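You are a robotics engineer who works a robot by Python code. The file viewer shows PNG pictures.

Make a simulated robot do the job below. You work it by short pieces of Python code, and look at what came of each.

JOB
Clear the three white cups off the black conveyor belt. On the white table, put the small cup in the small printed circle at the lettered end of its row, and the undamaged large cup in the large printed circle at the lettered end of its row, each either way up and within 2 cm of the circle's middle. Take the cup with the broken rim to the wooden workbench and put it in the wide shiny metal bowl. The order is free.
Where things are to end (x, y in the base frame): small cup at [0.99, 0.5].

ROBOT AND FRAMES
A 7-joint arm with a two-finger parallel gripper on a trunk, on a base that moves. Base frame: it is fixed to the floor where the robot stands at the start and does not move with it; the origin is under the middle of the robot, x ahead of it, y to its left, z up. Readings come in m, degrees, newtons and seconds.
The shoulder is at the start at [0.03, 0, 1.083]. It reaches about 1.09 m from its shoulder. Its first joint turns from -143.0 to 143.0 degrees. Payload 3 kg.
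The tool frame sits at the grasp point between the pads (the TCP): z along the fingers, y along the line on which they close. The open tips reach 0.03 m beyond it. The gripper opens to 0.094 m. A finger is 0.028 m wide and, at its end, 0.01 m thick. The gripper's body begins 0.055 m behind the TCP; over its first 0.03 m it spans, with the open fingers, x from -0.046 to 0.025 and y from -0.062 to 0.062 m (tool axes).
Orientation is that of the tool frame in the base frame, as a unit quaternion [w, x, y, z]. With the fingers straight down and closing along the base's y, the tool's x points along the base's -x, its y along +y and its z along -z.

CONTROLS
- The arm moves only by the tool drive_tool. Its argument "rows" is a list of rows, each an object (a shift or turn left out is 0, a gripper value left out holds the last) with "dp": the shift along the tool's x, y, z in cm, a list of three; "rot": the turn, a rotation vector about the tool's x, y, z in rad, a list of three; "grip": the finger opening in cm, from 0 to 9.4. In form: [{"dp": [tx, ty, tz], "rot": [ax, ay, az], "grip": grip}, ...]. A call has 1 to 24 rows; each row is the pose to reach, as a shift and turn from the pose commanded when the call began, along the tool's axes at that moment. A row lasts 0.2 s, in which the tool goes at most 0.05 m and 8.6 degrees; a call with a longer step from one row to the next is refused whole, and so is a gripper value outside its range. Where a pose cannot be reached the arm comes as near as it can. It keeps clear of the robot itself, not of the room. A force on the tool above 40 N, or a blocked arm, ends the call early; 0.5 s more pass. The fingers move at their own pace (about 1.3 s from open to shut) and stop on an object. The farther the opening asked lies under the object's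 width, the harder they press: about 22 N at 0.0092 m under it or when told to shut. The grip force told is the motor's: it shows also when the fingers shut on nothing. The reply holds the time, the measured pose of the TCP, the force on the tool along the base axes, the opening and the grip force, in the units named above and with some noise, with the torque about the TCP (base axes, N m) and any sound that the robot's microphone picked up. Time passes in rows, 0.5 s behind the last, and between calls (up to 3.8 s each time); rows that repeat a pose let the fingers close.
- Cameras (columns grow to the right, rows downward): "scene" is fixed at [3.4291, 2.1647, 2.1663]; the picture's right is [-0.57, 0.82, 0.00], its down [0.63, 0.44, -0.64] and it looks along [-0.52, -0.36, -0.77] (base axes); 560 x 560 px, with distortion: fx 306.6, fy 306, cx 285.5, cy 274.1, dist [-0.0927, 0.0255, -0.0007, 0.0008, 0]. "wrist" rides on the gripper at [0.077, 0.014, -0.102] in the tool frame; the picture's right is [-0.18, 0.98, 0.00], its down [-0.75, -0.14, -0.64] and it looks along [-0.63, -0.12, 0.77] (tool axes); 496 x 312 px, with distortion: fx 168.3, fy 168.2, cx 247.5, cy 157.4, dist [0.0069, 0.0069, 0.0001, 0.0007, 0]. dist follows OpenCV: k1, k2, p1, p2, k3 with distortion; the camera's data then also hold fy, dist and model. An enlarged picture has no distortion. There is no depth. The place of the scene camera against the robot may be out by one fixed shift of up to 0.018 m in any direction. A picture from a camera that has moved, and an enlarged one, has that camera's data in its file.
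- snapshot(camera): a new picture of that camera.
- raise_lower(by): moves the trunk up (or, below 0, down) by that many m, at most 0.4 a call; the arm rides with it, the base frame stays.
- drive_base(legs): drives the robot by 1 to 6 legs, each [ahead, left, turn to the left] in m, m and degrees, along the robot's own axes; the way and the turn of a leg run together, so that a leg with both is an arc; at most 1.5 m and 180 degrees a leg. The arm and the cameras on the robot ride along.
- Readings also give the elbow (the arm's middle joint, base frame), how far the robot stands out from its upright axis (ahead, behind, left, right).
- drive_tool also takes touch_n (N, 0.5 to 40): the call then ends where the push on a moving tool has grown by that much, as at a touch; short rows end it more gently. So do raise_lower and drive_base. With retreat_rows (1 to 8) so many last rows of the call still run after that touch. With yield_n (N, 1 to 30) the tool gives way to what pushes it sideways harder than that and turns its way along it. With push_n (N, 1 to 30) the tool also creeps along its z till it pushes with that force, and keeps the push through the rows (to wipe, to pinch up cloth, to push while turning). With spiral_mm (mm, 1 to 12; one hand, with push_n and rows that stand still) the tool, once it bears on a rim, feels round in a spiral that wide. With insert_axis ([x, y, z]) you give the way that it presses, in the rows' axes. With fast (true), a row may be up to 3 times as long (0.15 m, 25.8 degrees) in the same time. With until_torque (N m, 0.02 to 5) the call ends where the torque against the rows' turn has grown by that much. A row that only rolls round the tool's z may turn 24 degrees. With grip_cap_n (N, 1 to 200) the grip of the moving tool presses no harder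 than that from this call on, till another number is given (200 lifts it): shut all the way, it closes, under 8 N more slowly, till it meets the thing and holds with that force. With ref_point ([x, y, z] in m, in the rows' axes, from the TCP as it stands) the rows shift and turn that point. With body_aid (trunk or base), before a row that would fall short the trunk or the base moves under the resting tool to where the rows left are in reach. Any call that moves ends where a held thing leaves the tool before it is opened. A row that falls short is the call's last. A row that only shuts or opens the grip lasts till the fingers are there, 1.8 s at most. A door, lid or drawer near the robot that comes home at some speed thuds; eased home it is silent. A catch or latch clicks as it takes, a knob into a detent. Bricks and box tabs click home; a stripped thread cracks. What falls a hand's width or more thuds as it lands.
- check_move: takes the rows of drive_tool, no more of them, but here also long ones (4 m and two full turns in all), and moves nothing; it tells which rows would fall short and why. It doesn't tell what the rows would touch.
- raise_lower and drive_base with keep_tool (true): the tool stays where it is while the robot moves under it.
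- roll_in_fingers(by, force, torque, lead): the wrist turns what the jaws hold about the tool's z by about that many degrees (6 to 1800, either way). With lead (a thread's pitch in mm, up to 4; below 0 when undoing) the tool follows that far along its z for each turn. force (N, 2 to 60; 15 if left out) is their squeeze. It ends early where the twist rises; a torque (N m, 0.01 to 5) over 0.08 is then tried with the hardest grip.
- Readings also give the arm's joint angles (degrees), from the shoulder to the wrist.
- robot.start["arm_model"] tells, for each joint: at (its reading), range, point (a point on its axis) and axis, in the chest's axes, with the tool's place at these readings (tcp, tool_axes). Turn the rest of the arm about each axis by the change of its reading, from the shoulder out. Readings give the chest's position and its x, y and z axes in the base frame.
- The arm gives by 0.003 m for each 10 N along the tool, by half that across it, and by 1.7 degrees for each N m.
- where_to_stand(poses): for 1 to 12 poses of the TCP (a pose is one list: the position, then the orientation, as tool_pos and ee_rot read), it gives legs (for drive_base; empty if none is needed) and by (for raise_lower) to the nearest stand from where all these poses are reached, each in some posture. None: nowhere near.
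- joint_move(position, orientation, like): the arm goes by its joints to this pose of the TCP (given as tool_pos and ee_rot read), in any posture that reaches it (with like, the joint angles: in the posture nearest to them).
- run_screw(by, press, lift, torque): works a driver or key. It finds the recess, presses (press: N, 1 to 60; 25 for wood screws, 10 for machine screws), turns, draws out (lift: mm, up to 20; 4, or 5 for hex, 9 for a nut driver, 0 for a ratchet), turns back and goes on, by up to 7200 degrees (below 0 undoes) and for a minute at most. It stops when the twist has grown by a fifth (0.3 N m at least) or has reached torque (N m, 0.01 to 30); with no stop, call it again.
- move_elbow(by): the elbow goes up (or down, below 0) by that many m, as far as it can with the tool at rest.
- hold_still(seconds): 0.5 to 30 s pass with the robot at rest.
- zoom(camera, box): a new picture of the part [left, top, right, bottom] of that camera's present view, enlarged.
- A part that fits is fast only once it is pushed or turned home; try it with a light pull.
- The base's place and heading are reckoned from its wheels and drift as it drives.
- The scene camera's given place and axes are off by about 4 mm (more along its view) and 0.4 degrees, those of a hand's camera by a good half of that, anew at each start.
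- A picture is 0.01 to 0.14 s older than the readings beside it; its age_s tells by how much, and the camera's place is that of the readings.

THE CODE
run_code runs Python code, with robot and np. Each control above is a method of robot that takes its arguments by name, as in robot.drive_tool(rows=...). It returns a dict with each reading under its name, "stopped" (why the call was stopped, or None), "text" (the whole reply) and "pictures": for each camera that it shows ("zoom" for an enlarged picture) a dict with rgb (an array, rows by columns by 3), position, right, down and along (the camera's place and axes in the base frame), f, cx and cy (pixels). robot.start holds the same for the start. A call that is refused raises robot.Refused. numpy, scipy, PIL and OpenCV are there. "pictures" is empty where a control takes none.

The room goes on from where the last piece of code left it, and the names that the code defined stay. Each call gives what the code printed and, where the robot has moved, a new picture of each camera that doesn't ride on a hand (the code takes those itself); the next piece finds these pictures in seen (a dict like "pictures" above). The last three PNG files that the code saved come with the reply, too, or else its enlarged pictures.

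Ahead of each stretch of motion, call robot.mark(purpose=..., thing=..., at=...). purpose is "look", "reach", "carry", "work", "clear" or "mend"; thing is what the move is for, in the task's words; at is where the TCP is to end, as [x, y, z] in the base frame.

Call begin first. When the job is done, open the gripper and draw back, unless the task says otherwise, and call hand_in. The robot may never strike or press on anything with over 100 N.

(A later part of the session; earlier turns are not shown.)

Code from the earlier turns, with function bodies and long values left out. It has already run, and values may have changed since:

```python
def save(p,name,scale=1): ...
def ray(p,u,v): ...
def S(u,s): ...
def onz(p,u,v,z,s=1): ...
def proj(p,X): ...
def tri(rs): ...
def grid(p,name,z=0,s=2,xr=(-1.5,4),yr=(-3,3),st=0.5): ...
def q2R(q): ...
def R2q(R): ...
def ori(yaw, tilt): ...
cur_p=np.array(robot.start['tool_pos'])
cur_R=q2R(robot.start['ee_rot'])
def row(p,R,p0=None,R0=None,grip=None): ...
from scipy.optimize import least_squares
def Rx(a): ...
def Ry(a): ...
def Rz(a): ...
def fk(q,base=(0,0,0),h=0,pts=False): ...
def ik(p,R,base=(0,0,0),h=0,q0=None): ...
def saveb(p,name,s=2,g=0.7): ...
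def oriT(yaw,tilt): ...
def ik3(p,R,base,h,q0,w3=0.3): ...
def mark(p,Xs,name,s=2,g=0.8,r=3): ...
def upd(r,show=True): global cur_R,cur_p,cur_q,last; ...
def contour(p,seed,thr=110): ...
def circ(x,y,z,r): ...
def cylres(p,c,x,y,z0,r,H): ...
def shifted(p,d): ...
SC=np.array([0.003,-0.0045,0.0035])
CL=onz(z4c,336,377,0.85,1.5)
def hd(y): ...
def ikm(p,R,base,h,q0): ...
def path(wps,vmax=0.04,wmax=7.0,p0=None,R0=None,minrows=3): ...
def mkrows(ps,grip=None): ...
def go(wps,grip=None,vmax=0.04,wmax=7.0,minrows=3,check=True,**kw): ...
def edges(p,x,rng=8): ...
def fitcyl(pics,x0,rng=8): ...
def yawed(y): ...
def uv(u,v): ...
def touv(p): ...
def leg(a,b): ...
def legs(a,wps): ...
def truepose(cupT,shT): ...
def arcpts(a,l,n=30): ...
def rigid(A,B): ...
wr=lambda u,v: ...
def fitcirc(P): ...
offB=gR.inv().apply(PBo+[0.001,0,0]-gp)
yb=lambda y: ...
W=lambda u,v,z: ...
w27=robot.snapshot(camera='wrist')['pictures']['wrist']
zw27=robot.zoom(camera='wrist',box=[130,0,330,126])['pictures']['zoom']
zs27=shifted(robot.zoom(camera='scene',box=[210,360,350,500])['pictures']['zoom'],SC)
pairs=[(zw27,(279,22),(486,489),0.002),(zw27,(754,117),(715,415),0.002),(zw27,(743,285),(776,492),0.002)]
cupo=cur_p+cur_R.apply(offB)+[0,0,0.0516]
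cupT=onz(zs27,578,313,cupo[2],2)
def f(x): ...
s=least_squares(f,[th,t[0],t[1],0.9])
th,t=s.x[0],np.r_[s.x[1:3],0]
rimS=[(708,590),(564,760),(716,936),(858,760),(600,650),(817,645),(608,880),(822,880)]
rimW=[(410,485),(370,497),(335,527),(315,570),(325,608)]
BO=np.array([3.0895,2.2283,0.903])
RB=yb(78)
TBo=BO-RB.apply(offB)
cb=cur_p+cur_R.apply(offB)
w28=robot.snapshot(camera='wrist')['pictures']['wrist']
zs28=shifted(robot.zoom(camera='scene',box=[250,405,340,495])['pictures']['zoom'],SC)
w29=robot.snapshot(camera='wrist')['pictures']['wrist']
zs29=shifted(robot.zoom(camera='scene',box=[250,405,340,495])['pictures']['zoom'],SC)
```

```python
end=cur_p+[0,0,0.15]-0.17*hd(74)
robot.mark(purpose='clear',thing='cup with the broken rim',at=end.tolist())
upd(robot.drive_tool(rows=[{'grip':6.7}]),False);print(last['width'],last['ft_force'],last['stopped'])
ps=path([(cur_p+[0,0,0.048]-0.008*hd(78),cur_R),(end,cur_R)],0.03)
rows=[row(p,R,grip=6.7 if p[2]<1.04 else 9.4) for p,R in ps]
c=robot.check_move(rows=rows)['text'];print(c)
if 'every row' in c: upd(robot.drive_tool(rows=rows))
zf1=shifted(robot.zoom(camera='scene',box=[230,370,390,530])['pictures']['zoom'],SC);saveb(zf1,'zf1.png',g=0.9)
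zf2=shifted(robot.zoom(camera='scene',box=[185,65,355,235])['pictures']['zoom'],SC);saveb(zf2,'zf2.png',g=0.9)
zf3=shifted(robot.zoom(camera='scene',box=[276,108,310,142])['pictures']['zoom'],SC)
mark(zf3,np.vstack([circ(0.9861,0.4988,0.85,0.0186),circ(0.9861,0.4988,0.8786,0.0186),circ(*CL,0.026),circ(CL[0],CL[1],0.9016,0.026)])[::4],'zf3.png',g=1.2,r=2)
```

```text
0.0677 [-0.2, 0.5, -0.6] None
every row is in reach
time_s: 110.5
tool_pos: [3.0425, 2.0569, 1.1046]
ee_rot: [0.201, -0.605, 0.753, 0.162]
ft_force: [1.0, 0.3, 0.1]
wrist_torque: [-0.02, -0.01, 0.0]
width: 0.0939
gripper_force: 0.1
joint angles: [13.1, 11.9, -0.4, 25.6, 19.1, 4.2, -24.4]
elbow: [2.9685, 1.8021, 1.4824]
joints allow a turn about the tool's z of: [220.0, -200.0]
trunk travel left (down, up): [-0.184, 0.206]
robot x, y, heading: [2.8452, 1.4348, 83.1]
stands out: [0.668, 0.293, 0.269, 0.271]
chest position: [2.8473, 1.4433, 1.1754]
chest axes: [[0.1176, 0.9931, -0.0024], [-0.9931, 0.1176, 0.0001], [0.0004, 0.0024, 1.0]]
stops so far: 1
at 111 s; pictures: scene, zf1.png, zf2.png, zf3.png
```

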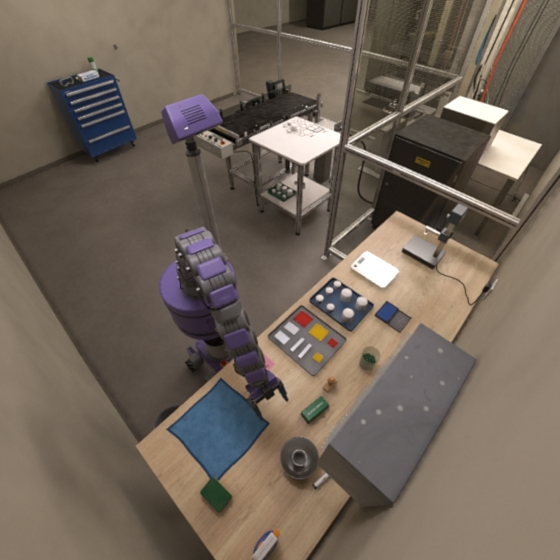

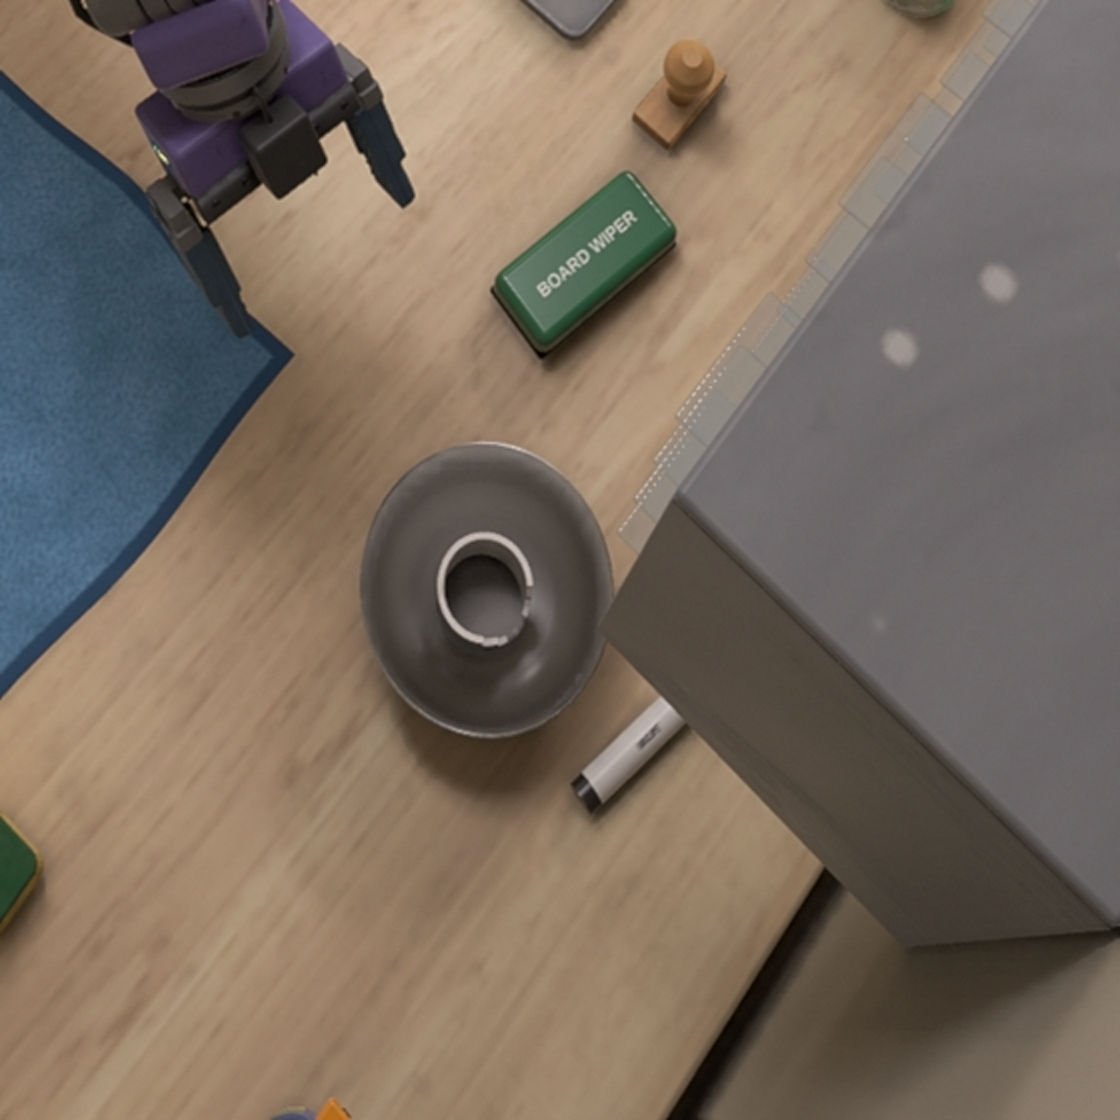

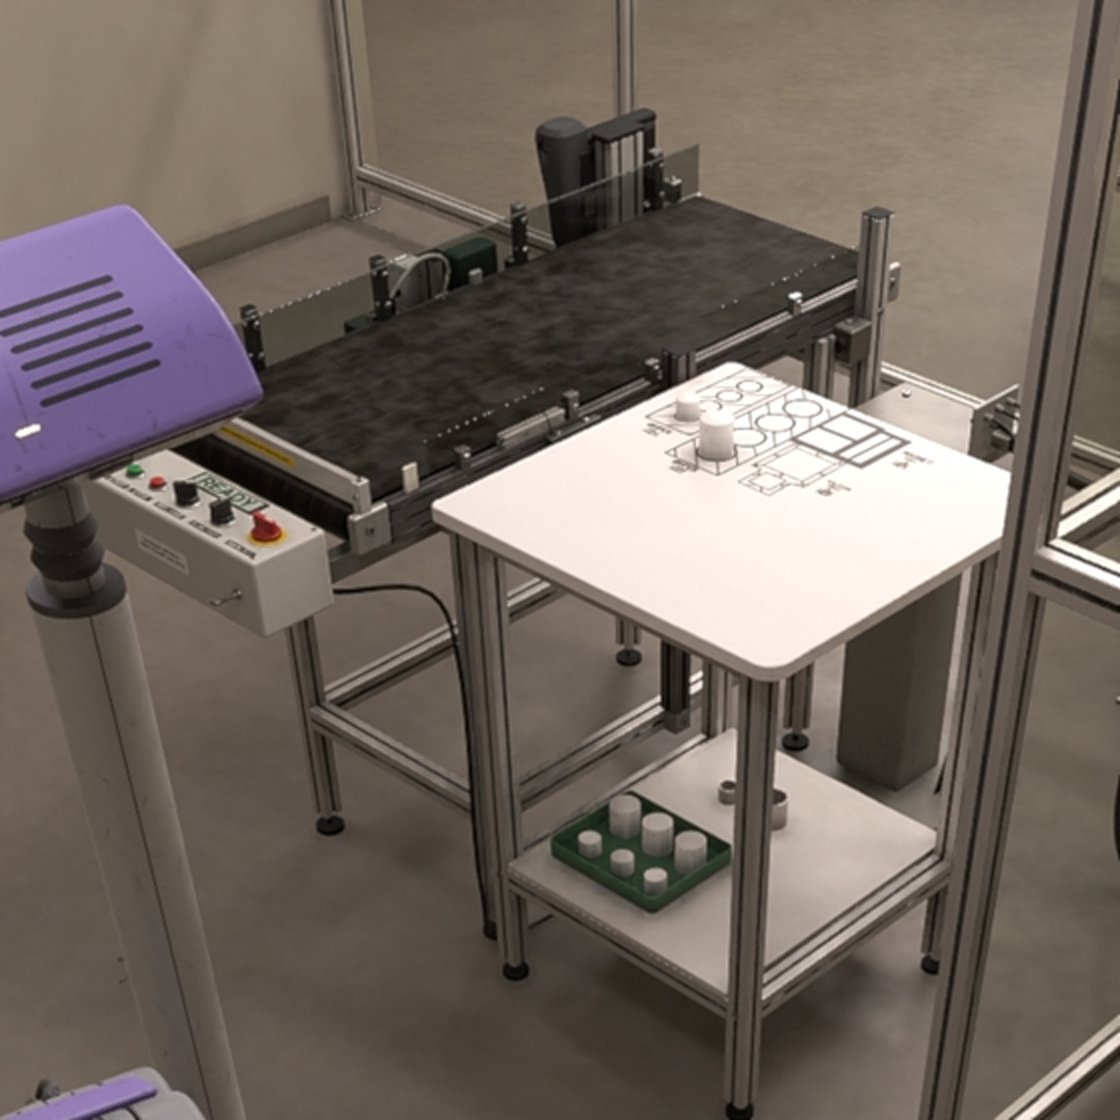

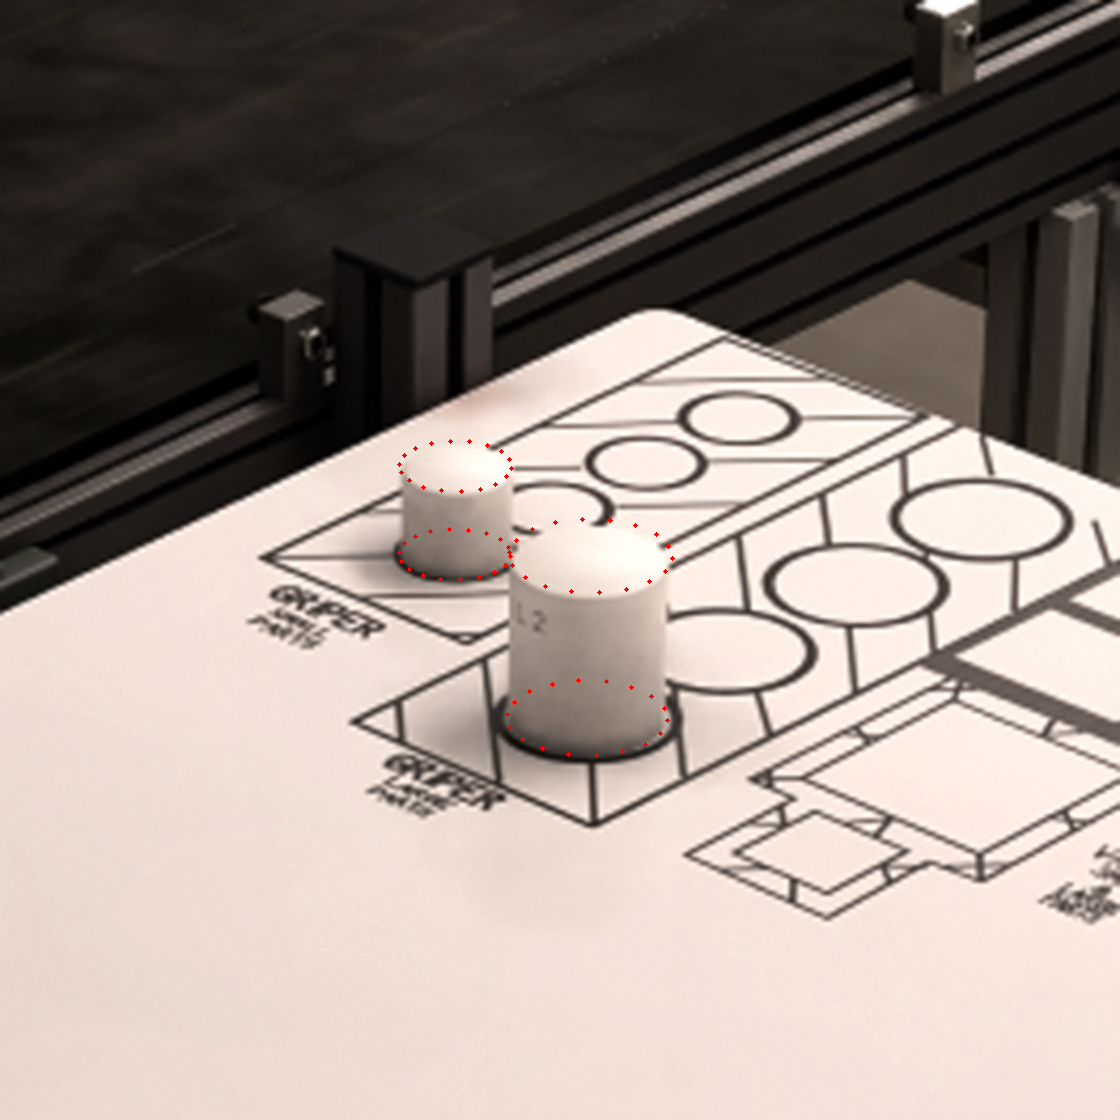

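Request:
hand_in()

```text
Handed in.
```

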